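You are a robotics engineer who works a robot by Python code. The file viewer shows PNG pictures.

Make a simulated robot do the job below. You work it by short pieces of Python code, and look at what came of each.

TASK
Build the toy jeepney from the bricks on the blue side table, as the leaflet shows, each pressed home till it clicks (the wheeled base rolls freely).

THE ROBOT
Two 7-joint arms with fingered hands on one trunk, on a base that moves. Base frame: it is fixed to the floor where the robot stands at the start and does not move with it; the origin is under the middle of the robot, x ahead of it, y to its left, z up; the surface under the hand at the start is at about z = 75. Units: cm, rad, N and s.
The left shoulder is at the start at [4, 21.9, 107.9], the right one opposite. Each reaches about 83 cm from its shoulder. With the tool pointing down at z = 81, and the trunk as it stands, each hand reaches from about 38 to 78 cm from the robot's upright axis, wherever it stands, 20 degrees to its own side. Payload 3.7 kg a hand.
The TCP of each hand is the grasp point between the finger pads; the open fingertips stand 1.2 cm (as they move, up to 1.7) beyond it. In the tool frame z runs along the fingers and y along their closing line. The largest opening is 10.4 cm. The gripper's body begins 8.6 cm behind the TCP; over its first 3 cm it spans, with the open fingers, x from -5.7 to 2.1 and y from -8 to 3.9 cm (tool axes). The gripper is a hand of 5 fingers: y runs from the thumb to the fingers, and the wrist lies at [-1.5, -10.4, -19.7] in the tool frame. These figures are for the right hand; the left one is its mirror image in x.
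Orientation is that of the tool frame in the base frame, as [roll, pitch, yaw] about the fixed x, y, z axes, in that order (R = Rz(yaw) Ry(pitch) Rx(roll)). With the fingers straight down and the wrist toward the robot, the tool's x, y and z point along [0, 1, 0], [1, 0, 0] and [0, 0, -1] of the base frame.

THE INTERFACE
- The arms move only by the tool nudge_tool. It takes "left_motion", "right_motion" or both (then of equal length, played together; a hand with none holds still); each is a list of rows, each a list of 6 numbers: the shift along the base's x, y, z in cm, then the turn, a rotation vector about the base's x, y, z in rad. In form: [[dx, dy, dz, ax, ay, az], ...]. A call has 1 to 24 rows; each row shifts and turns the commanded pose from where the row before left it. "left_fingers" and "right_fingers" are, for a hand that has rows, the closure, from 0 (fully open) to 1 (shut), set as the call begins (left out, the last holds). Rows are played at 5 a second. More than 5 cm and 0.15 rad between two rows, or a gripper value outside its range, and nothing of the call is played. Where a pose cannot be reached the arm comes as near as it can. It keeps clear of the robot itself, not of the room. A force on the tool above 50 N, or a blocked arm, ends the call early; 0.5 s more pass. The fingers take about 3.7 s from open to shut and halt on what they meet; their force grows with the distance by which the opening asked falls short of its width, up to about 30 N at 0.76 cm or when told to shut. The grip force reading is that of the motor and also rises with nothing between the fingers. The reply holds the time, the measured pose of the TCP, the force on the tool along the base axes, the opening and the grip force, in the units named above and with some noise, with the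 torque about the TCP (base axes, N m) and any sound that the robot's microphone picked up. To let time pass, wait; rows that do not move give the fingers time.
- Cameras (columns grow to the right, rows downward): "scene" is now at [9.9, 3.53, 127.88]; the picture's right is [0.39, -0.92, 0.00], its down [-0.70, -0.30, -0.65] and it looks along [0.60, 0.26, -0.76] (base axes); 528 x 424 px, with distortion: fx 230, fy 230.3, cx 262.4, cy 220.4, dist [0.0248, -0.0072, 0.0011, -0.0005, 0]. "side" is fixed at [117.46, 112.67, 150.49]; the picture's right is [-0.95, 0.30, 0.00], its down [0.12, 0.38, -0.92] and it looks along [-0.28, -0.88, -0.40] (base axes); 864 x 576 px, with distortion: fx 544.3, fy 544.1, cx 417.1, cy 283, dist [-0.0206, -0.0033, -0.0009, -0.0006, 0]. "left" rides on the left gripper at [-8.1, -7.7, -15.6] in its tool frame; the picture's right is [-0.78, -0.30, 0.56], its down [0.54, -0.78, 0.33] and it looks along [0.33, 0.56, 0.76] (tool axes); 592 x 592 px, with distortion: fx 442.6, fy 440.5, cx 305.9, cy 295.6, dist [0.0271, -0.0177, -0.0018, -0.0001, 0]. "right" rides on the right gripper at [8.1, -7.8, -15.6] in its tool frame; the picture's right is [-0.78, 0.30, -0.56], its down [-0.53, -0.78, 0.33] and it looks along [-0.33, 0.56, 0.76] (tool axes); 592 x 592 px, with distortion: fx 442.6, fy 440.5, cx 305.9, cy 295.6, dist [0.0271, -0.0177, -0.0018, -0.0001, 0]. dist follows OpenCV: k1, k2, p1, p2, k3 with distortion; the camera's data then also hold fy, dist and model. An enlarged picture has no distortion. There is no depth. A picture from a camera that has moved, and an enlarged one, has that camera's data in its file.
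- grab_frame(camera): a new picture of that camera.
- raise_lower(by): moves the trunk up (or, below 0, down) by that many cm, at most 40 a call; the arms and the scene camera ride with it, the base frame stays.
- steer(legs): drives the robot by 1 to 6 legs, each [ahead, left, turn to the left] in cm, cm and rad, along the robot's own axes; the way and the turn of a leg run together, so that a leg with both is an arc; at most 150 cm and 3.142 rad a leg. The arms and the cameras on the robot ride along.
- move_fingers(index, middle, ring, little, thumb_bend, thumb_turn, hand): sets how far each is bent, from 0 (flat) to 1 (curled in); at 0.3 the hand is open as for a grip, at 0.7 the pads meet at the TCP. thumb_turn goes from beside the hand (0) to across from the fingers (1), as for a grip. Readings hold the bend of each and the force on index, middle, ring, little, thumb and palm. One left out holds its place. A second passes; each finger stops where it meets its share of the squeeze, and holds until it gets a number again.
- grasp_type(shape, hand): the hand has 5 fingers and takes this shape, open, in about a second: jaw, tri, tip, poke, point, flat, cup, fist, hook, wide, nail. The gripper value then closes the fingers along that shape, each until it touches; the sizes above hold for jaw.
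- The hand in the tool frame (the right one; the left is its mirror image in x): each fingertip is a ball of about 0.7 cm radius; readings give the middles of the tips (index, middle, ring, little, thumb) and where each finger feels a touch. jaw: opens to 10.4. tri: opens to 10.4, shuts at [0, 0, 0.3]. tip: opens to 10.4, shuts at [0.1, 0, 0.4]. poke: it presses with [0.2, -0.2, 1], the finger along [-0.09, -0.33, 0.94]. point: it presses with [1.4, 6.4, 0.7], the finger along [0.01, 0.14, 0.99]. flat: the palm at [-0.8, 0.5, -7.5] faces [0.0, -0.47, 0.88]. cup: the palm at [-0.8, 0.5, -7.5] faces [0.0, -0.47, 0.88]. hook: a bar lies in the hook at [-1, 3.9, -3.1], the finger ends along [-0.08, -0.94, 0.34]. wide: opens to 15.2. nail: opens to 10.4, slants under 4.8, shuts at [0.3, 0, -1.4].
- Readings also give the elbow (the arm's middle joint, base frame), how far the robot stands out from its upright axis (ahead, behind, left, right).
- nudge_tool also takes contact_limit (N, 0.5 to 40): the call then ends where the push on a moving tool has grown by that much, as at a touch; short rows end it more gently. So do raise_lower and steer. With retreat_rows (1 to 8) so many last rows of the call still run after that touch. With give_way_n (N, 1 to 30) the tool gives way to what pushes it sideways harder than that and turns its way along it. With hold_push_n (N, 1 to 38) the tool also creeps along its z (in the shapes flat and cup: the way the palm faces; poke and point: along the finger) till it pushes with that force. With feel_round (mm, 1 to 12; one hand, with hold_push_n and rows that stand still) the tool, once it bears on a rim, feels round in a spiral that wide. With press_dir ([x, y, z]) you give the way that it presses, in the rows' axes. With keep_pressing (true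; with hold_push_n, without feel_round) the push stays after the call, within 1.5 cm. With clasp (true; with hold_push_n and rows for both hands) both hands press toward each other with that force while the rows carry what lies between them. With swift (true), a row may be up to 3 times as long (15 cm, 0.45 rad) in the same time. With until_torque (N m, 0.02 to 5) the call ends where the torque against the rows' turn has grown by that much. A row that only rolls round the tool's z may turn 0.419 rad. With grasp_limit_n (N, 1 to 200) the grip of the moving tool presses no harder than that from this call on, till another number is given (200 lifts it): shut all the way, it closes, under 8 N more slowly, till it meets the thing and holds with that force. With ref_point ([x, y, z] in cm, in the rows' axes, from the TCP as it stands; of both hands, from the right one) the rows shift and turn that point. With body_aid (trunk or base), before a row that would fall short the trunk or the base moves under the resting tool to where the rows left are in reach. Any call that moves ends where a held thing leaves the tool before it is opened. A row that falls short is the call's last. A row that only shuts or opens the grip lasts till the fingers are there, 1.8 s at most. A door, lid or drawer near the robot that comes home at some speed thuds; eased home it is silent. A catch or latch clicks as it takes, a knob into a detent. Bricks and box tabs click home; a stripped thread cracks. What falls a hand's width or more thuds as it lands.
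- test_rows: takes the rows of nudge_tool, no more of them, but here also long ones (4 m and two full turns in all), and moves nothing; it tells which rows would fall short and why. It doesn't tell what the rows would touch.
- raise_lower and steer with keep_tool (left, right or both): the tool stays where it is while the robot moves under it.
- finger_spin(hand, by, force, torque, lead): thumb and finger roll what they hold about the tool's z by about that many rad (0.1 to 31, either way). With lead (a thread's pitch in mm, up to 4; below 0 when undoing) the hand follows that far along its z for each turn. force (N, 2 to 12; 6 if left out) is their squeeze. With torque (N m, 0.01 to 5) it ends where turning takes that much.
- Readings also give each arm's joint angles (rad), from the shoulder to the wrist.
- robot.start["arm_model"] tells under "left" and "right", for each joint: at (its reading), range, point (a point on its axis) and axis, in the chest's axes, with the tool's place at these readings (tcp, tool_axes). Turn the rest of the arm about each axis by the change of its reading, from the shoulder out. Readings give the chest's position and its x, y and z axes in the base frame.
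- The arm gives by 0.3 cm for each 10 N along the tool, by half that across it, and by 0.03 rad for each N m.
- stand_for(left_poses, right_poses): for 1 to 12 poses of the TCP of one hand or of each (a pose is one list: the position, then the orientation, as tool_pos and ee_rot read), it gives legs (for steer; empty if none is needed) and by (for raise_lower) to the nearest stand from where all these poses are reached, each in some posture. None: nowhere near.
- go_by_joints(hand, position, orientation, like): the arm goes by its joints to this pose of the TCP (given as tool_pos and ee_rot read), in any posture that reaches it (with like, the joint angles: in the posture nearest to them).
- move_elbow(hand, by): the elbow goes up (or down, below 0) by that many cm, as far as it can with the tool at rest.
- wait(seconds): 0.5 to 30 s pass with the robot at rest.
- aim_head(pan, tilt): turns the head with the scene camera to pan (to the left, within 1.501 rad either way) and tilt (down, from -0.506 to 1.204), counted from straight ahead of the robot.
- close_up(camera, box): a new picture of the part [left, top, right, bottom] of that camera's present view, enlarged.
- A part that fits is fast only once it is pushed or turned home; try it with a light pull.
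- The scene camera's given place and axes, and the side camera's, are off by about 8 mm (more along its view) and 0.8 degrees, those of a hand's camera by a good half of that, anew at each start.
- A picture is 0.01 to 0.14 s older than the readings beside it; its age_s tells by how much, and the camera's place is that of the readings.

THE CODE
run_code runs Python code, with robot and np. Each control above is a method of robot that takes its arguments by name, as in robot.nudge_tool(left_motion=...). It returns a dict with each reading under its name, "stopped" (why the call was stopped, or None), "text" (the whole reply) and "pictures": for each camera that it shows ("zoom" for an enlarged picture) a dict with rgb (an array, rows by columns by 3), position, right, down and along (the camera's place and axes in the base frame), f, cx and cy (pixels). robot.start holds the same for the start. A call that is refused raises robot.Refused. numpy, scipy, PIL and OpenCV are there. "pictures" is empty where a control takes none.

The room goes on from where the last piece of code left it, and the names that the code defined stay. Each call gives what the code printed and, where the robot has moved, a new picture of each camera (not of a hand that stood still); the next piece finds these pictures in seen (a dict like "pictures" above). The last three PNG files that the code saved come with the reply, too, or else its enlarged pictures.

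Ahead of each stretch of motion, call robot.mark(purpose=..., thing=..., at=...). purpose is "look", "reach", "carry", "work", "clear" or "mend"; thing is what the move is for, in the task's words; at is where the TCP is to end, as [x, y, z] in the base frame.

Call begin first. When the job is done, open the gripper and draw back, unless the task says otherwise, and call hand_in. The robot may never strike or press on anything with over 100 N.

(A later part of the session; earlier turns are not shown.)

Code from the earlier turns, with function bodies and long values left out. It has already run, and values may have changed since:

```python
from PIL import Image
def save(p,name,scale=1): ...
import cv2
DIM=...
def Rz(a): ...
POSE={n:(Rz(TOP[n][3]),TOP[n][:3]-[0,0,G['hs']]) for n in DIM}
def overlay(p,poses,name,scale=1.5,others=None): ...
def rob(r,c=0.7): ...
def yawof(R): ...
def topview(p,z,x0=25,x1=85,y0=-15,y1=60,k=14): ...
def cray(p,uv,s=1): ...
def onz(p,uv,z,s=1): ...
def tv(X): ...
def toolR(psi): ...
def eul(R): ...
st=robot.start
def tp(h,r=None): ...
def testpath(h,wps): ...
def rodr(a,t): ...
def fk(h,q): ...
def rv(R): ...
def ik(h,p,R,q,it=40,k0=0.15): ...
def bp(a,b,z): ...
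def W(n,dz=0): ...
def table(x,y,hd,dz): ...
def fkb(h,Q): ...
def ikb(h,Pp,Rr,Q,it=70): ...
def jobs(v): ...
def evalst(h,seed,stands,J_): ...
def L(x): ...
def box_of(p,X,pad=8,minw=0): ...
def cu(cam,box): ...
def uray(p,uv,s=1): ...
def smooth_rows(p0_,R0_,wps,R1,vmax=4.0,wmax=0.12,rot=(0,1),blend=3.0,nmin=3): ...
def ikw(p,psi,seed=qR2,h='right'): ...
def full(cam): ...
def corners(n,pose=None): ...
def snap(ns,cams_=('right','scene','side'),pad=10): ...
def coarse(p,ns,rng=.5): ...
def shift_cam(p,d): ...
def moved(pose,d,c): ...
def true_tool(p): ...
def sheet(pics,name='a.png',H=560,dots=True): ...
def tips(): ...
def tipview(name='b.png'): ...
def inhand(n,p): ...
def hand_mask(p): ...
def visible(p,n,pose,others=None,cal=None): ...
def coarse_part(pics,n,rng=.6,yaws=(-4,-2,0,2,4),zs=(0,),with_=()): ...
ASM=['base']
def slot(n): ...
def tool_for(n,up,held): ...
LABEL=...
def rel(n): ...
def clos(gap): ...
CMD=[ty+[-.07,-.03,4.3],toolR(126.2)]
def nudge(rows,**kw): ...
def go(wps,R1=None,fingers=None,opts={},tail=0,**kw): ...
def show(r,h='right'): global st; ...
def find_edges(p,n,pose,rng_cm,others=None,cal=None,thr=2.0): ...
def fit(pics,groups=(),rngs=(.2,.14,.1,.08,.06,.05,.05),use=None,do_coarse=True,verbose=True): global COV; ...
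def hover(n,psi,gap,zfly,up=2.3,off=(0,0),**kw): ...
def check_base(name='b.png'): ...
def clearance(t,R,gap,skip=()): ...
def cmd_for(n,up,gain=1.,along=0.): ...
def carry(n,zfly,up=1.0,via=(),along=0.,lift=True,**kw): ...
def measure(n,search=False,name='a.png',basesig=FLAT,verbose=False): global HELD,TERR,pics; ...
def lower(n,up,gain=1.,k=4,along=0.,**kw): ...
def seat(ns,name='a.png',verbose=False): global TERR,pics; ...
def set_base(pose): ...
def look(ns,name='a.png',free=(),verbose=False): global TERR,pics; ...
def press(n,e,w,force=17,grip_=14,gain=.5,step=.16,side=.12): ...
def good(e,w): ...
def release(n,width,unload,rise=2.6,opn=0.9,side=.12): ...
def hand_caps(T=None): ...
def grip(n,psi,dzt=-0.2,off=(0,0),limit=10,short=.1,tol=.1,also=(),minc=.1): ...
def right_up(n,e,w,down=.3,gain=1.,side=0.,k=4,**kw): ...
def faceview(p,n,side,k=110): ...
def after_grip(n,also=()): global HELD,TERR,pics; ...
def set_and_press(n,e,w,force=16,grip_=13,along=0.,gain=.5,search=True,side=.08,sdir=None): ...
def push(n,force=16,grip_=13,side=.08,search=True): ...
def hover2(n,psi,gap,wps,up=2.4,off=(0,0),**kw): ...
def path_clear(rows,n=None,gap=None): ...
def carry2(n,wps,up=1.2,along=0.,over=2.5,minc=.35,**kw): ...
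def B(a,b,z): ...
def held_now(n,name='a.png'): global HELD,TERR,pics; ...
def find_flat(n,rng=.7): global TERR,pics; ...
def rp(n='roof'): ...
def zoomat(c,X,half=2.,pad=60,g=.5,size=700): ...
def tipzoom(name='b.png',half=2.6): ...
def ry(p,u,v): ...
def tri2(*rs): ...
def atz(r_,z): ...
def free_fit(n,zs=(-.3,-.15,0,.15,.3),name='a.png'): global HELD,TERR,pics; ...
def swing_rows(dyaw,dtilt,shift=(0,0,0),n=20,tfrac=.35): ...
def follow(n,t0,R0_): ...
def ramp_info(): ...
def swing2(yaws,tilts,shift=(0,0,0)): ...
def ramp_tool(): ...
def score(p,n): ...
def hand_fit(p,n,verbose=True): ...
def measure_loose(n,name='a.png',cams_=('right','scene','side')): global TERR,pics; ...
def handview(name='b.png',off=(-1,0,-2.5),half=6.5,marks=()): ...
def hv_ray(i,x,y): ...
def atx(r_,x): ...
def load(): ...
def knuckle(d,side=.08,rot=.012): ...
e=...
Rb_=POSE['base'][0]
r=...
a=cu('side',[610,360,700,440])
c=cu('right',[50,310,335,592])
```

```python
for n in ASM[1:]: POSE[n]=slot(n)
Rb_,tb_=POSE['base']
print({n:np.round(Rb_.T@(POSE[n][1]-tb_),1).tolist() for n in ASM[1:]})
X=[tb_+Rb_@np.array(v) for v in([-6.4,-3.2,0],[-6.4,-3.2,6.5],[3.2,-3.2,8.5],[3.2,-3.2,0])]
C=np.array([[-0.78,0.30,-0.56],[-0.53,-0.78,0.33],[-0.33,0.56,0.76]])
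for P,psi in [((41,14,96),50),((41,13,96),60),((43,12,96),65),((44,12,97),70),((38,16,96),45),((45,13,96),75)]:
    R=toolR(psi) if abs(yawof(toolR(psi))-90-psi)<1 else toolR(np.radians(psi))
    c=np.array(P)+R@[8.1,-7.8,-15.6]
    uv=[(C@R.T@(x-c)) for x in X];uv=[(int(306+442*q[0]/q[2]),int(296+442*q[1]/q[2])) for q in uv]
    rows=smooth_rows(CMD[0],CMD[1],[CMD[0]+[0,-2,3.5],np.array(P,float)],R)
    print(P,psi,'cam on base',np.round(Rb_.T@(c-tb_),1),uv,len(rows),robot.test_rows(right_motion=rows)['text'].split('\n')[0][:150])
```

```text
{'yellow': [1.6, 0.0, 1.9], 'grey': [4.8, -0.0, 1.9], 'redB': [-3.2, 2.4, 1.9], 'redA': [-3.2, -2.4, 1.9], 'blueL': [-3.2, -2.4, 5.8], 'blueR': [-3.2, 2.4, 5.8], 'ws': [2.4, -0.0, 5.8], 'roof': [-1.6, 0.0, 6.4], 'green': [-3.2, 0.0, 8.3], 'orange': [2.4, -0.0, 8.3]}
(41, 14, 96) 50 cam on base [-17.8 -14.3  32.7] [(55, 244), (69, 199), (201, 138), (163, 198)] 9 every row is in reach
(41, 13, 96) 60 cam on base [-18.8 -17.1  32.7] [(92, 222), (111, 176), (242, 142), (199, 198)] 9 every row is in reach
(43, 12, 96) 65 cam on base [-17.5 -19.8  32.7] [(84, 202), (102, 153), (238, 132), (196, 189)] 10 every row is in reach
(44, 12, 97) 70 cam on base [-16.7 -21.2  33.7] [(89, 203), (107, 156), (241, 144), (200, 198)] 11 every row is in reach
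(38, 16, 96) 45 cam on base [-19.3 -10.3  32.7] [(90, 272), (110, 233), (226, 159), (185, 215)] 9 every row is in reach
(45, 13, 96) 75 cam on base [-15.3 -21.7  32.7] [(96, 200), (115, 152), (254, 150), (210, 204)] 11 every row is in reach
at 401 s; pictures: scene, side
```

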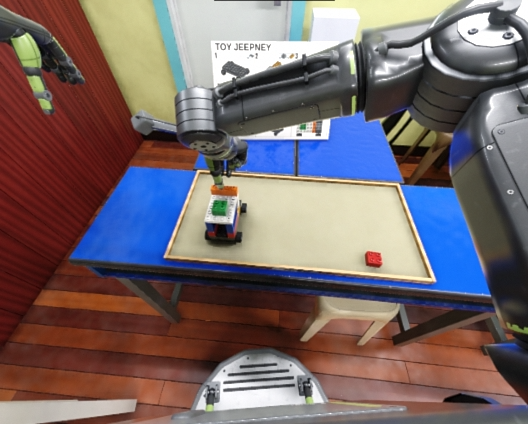

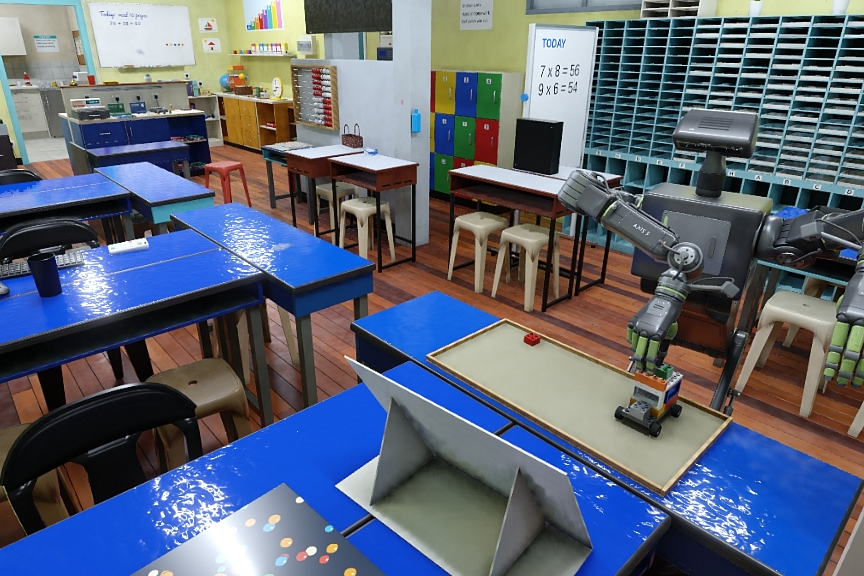

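```python
P=np.array([42.,12.,97.]);psi=60
R=toolR(psi) if abs(yawof(toolR(psi))-90-psi)<1 else toolR(np.radians(psi))
robot.mark(purpose='clear',thing='toy jeepney',at=L(P))
r=go([CMD[0]+[0,-1.5,4],P],R,fingers=0.)
check_base()
for n in ('redA','blueL'):
    seat([n]);POSE[n]=slot(n)
c=cu('right',[10,80,250,290]);save(c,'c.png',2)
```

```text
t 403.8  pos [41.91 12.   96.73] psi 60.23 z [0.006 0.001] F [0.3, 0.9, -0.2] M [0.01, 0.03, 0.04] gap 9.71 grip 0.1 [0.0, 0.0, 0.0]
    measured - commanded [-0.09 -0.   -0.27] [ 0.001 -0.006  0.004]
Traceback (most recent call last):
  File "code41", line 18, in check_base
    ps=snap(ASM,('scene','side'));coarse_part(ps,'base',.7,(-2,-1,0,1,2),with_=ASM[1:]);fit(ps,[(ASM,FLAT)],verbose=False);sheet(ps,name);print('  base',POSE['base'][1],yawof(POSE['base'][0]))
                                  ~~~~~~~~~~~^^^^^^^^^^^^^^^^^^^^^^^^^^^^^^^^^^^^^^^^^^
  File "code29", line 18, in coarse_part
    s_=cv2.GaussianBlur(np.sqrt(np.asarray(p['rgb'],np.float32)+4)*16,(0,0),1.5);pre.append((cv2.Sobel(s_,-1,1,0)/8,cv2.Sobel(s_,-1,0,1)/8,visible(p,n,POSE[n])))
                                                                                                                                           ~~~~~~~^^^^^^^^^^^^^
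  File "code29", line 9, in visible
    ok=_visible0(p,n,pose,others,cal)
  File "code10", line 36, in visible
    ij=np.clip(np.round(q/P+[(nx-1)/2,(ny-1)/2]),0,[nx-1,ny-1]);c=(ij-[(nx-1)/2,(ny-1)/2])*P
                        ~^~
ValueError: operands could not be broadcast together with shapes (1316,2) (3,)
at 406 s; pictures: scene, right, side, 1615_zoom.png, 1617_zoom.png
```

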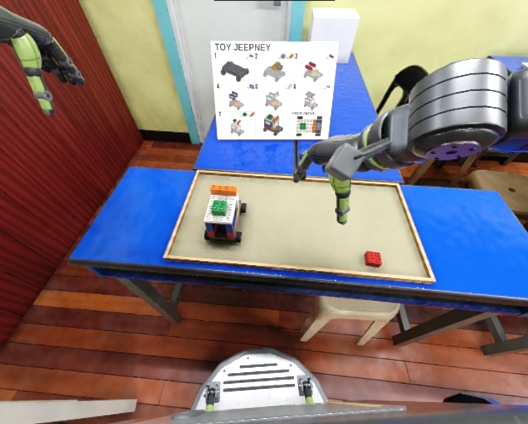

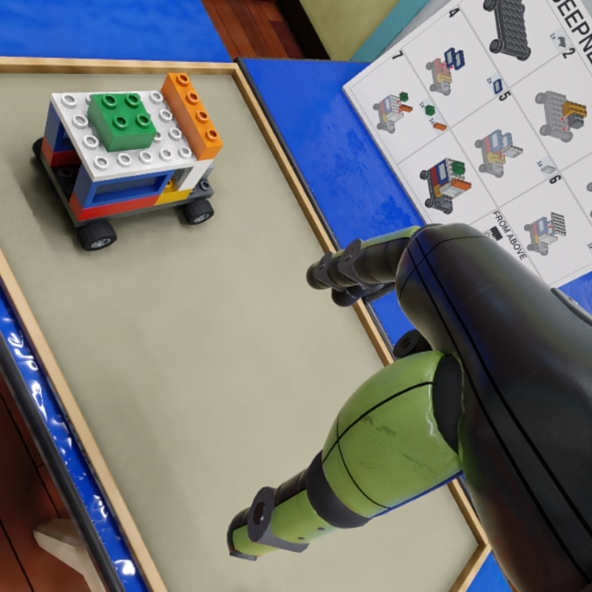

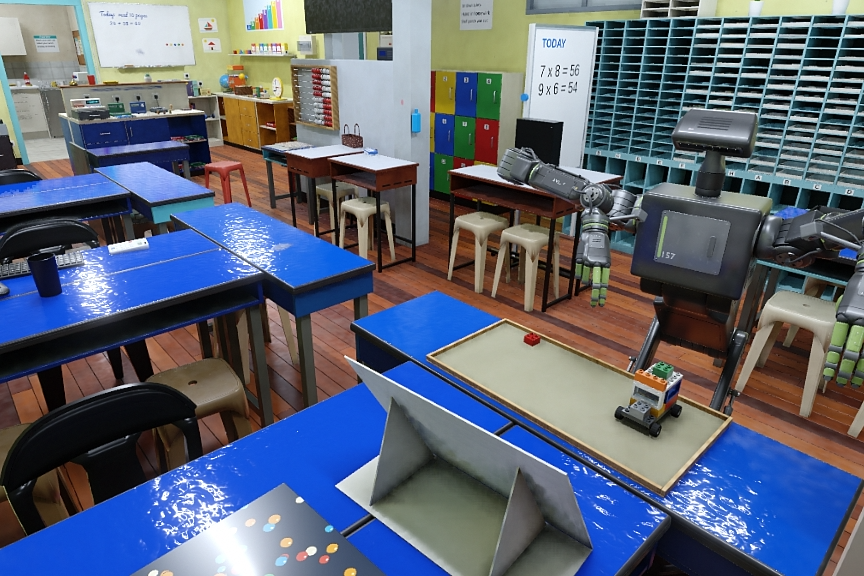

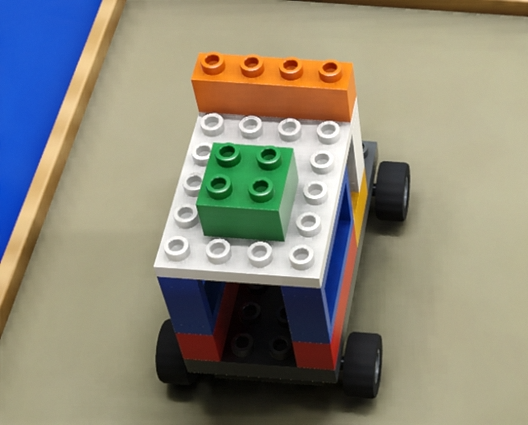

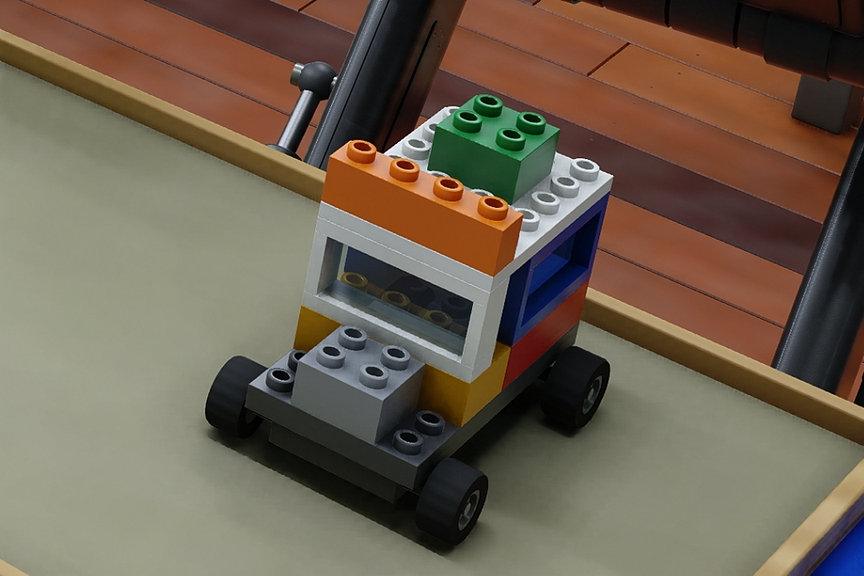

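```python
P=1.6
print(DIM)
check_base()
for n in ('redA','blueL','ws','roof','orange'):
    seat([n]);POSE[n]=slot(n)
c=cu('right',[20,55,235,270]);save(c,'c.png',2)
a=cu('scene',[208,38,340,144]);save(a,'a.png',2.5)
b=cu('right',[405,145,485,225]);save(b,'b.png',1.6)
```

```text
{'base': [8, 4, 0.96], 'grey': [2, 2, 1.92], 'yellow': [4, 2, 1.92], 'redA': [4, 1, 1.92], 'redB': [4, 1, 1.92], 'orange': [4, 1, 1.92], 'blueL': [4, 1, 3.84], 'blueR': [4, 1, 3.84], 'ws': [4, 1, 3.84], 'roof': [6, 4, 0.64], 'green': [2, 2, 1.92], 'spare': [2, 2, 1.92]}
  coarse base (0, array([ 0.02, -0.04,  0.  ]))
  base [39.862 33.693 78.887] 25.018005034441238
  coarse base (0, array([ 0.02, -0.04,  0.  ]))
  tool on base [ -7.395 -20.545  17.845]
  redA off its place (along, across, up) [0.002 0.007 0.01 ] turn deg [ 0.274  0.045 -0.126] | base [39.864 33.696 78.888] 25.02
  coarse base (0, array([ 0.02, -0.04,  0.  ]))
  tool on base [ -7.389 -20.543  17.853]
  blueL off its place (along, across, up) [ 0.019 -0.004  0.006] turn deg [-0.003 -0.193 -0.181] | base [39.865 33.697 78.889] 25.02
  coarse base (0, array([-0.04, -0.04,  0.  ]))
  tool on base [ -7.393 -20.544  17.85 ]
  ws off its place (along, across, up) [-0.011 -0.002 -0.022] turn deg [-0.222  0.594 -0.036] | base [39.864 33.695 78.89 ] 25.02
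  coarse base (0, array([-0.04, -0.04,  0.  ]))
  tool on base [ -7.405 -20.553  17.845]
  roof off its place (along, across, up) [-0.001 -0.002  0.006] turn deg [-0.029 -0.252  0.022] | base [39.871 33.702 78.891] 25.03
  coarse base (0, array([-0.04, -0.04,  0.  ]))
  tool on base [ -7.397 -20.547  17.855]
  orange off its place (along, across, up) [-0.002  0.003  0.009] turn deg [-0.015  0.027 -0.139] | base [39.87  33.7   78.892] 25.02
at 438 s; pictures: c.png, a.png, b.png
```

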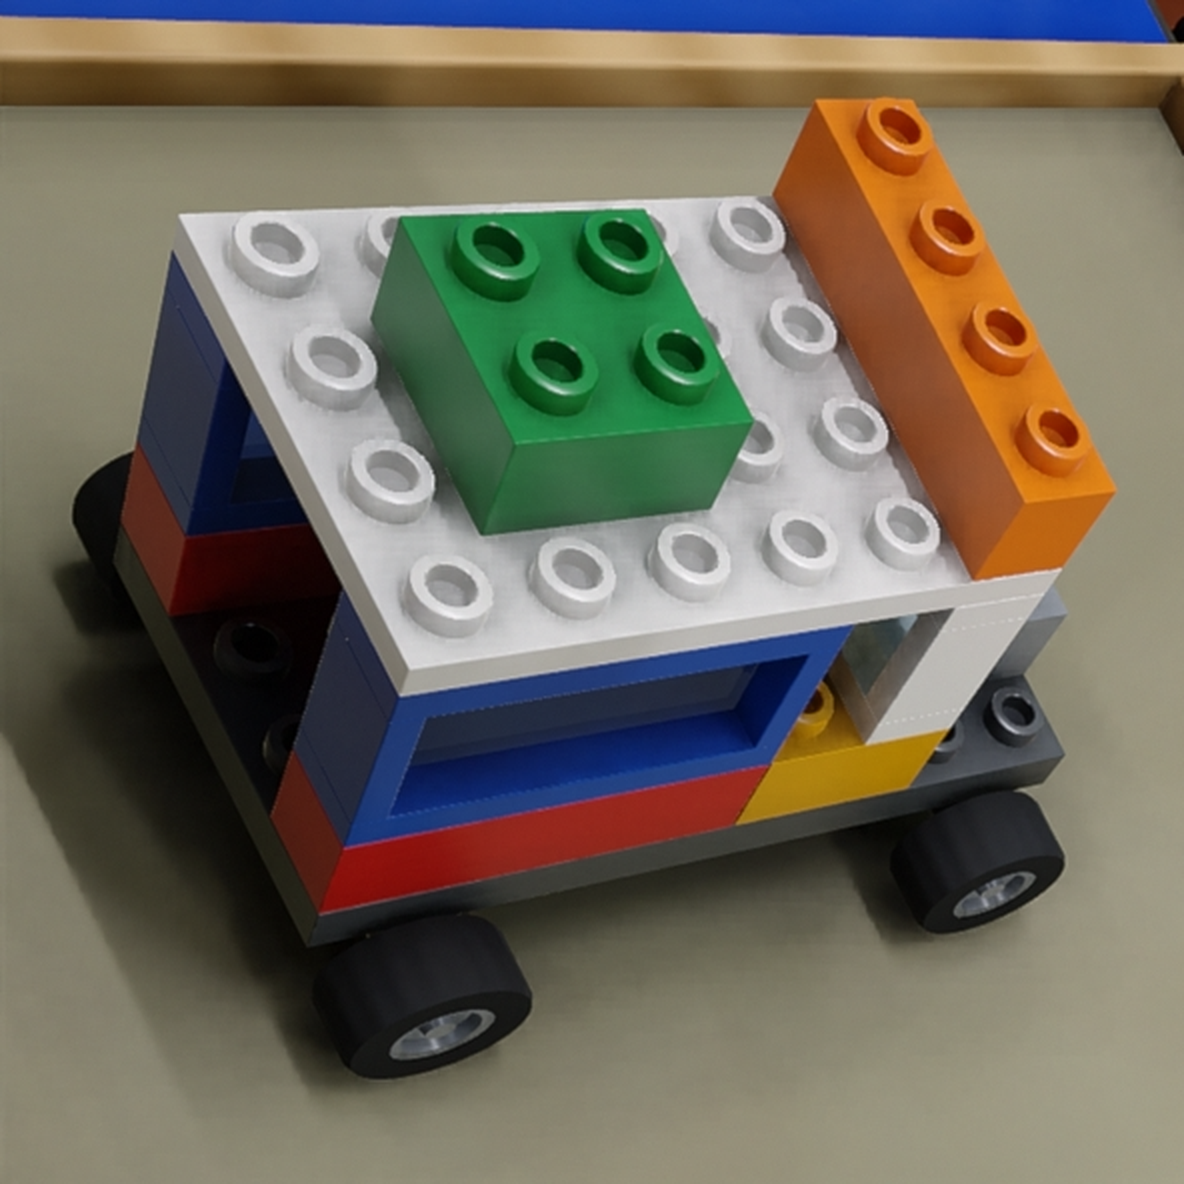

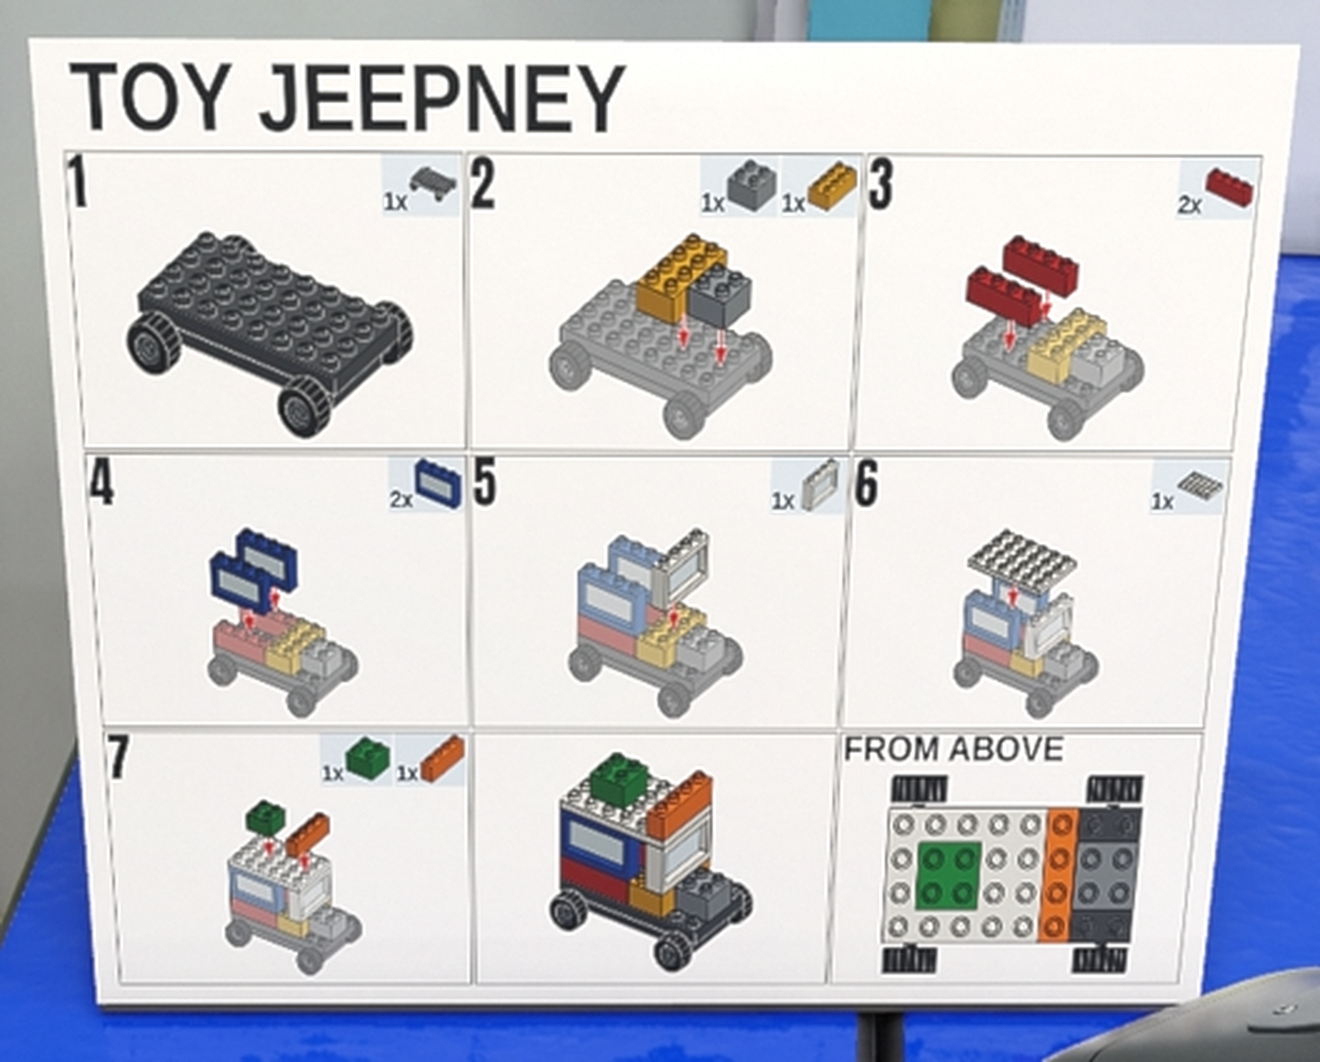

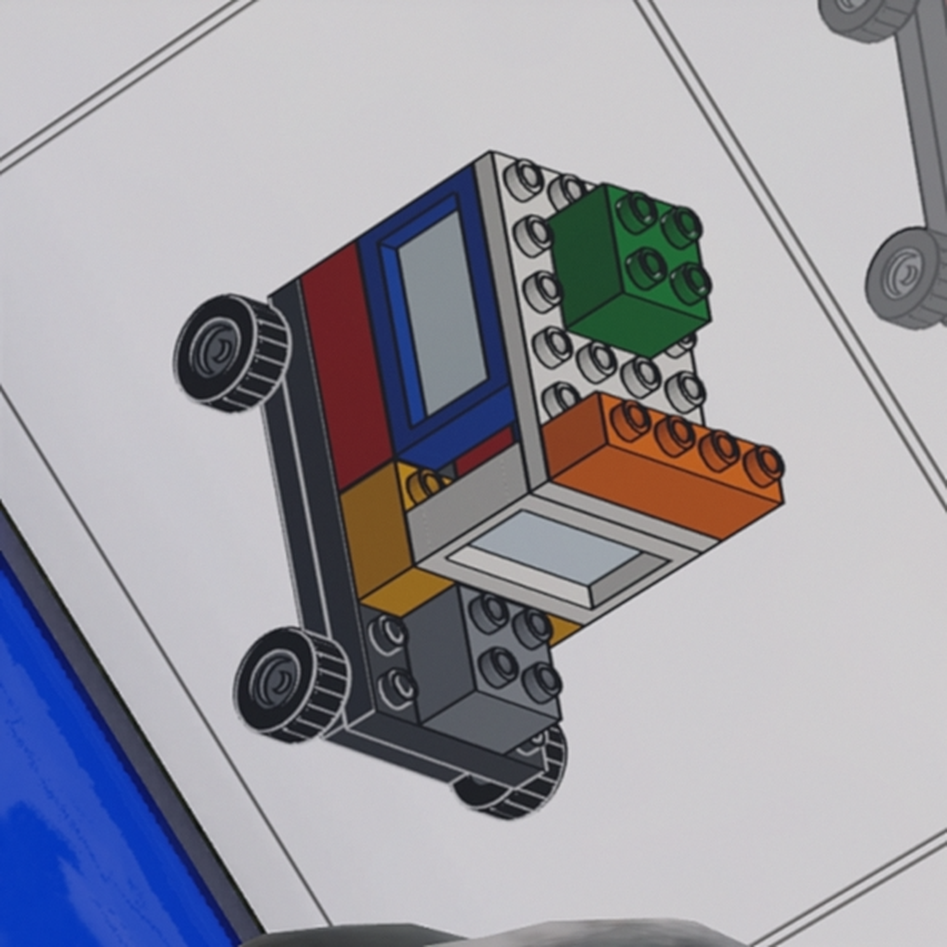

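```python
a1=cu('side',[605,355,700,445]);s1=robot.grab_frame(camera='side')['pictures']['side'];h1=robot.grab_frame(camera='right')['pictures']['right']
r=robot.wait(seconds=1);show(r);print(r['right_elbow'],r['right_bend'])
a2=cu('side',[605,355,700,445]);s2=robot.grab_frame(camera='side')['pictures']['side'];h2=robot.grab_frame(camera='right')['pictures']['right']
g_=lambda p:cv2.cvtColor(np.asarray(p['rgb'],np.uint8),cv2.COLOR_RGB2GRAY).astype(np.float32)
print('jeep shift px',cv2.phaseCorrelate(g_(a1)[100:480,250:620],g_(a2)[100:480,250:620]))
print('vs. earlier',cv2.phaseCorrelate(g_(seen['side'])[360:440,612:688],g_(s2)[360:440,612:688]) if 'side' in seen else None)
s0=robot.start['pictures']['side']
Image.fromarray(np.concatenate([np.asarray(s0['rgb'],np.uint8),np.asarray(s2['rgb'],np.uint8)],0)).save('a.png')
save(h2,'b.png',1)
```

```text
t 443.2  pos [41.9  12.   96.73] psi 60.23 z [0.006 0.001] F [0.13, 0.26, 0.16] M [0.02, 0.0, -0.01] gap 9.71 grip 0.1 [0.0, 0.0, 0.0]
[45.54, -25.85, 119.36] [0.31, 0.3, 0.95, 0.96, 0.34, 0.97]
jeep shift px ((0.5054058983234313, -0.005081952197741657), 0.9935981998443604)
vs. earlier ((-0.01181892660734718, -0.005418817448628488), 0.9973656619666145)
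at 445 s; pictures: scene, side, a.png, b.png
```

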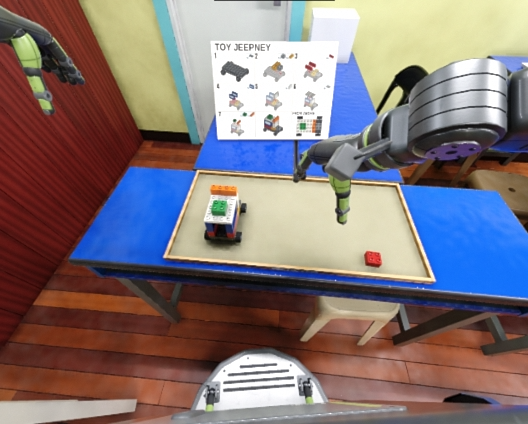

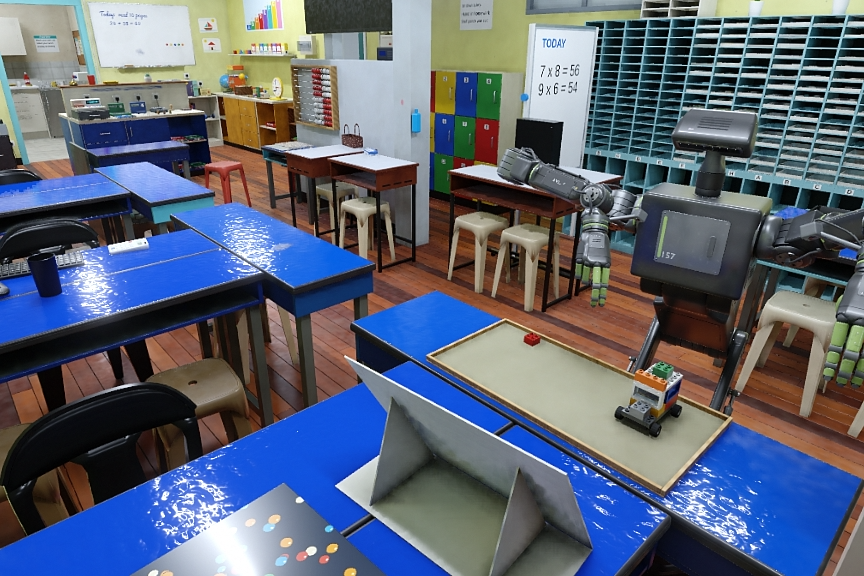

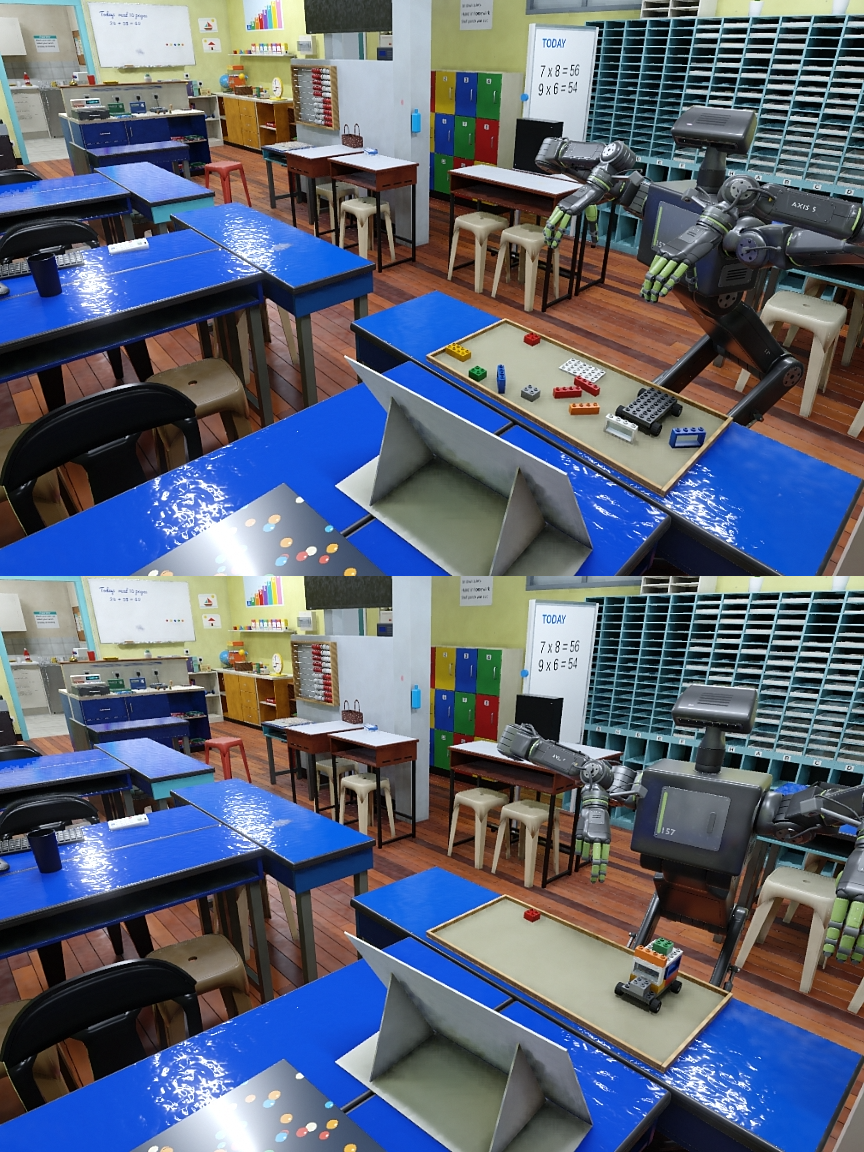

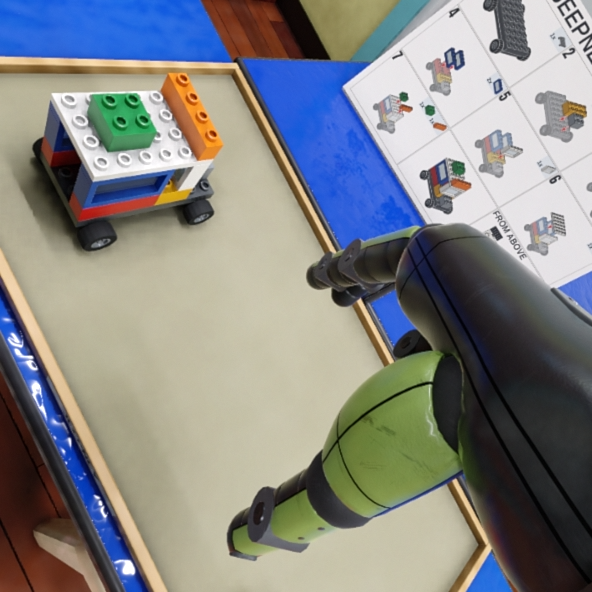

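Request:
hand_in()

```text
Handed in.
```

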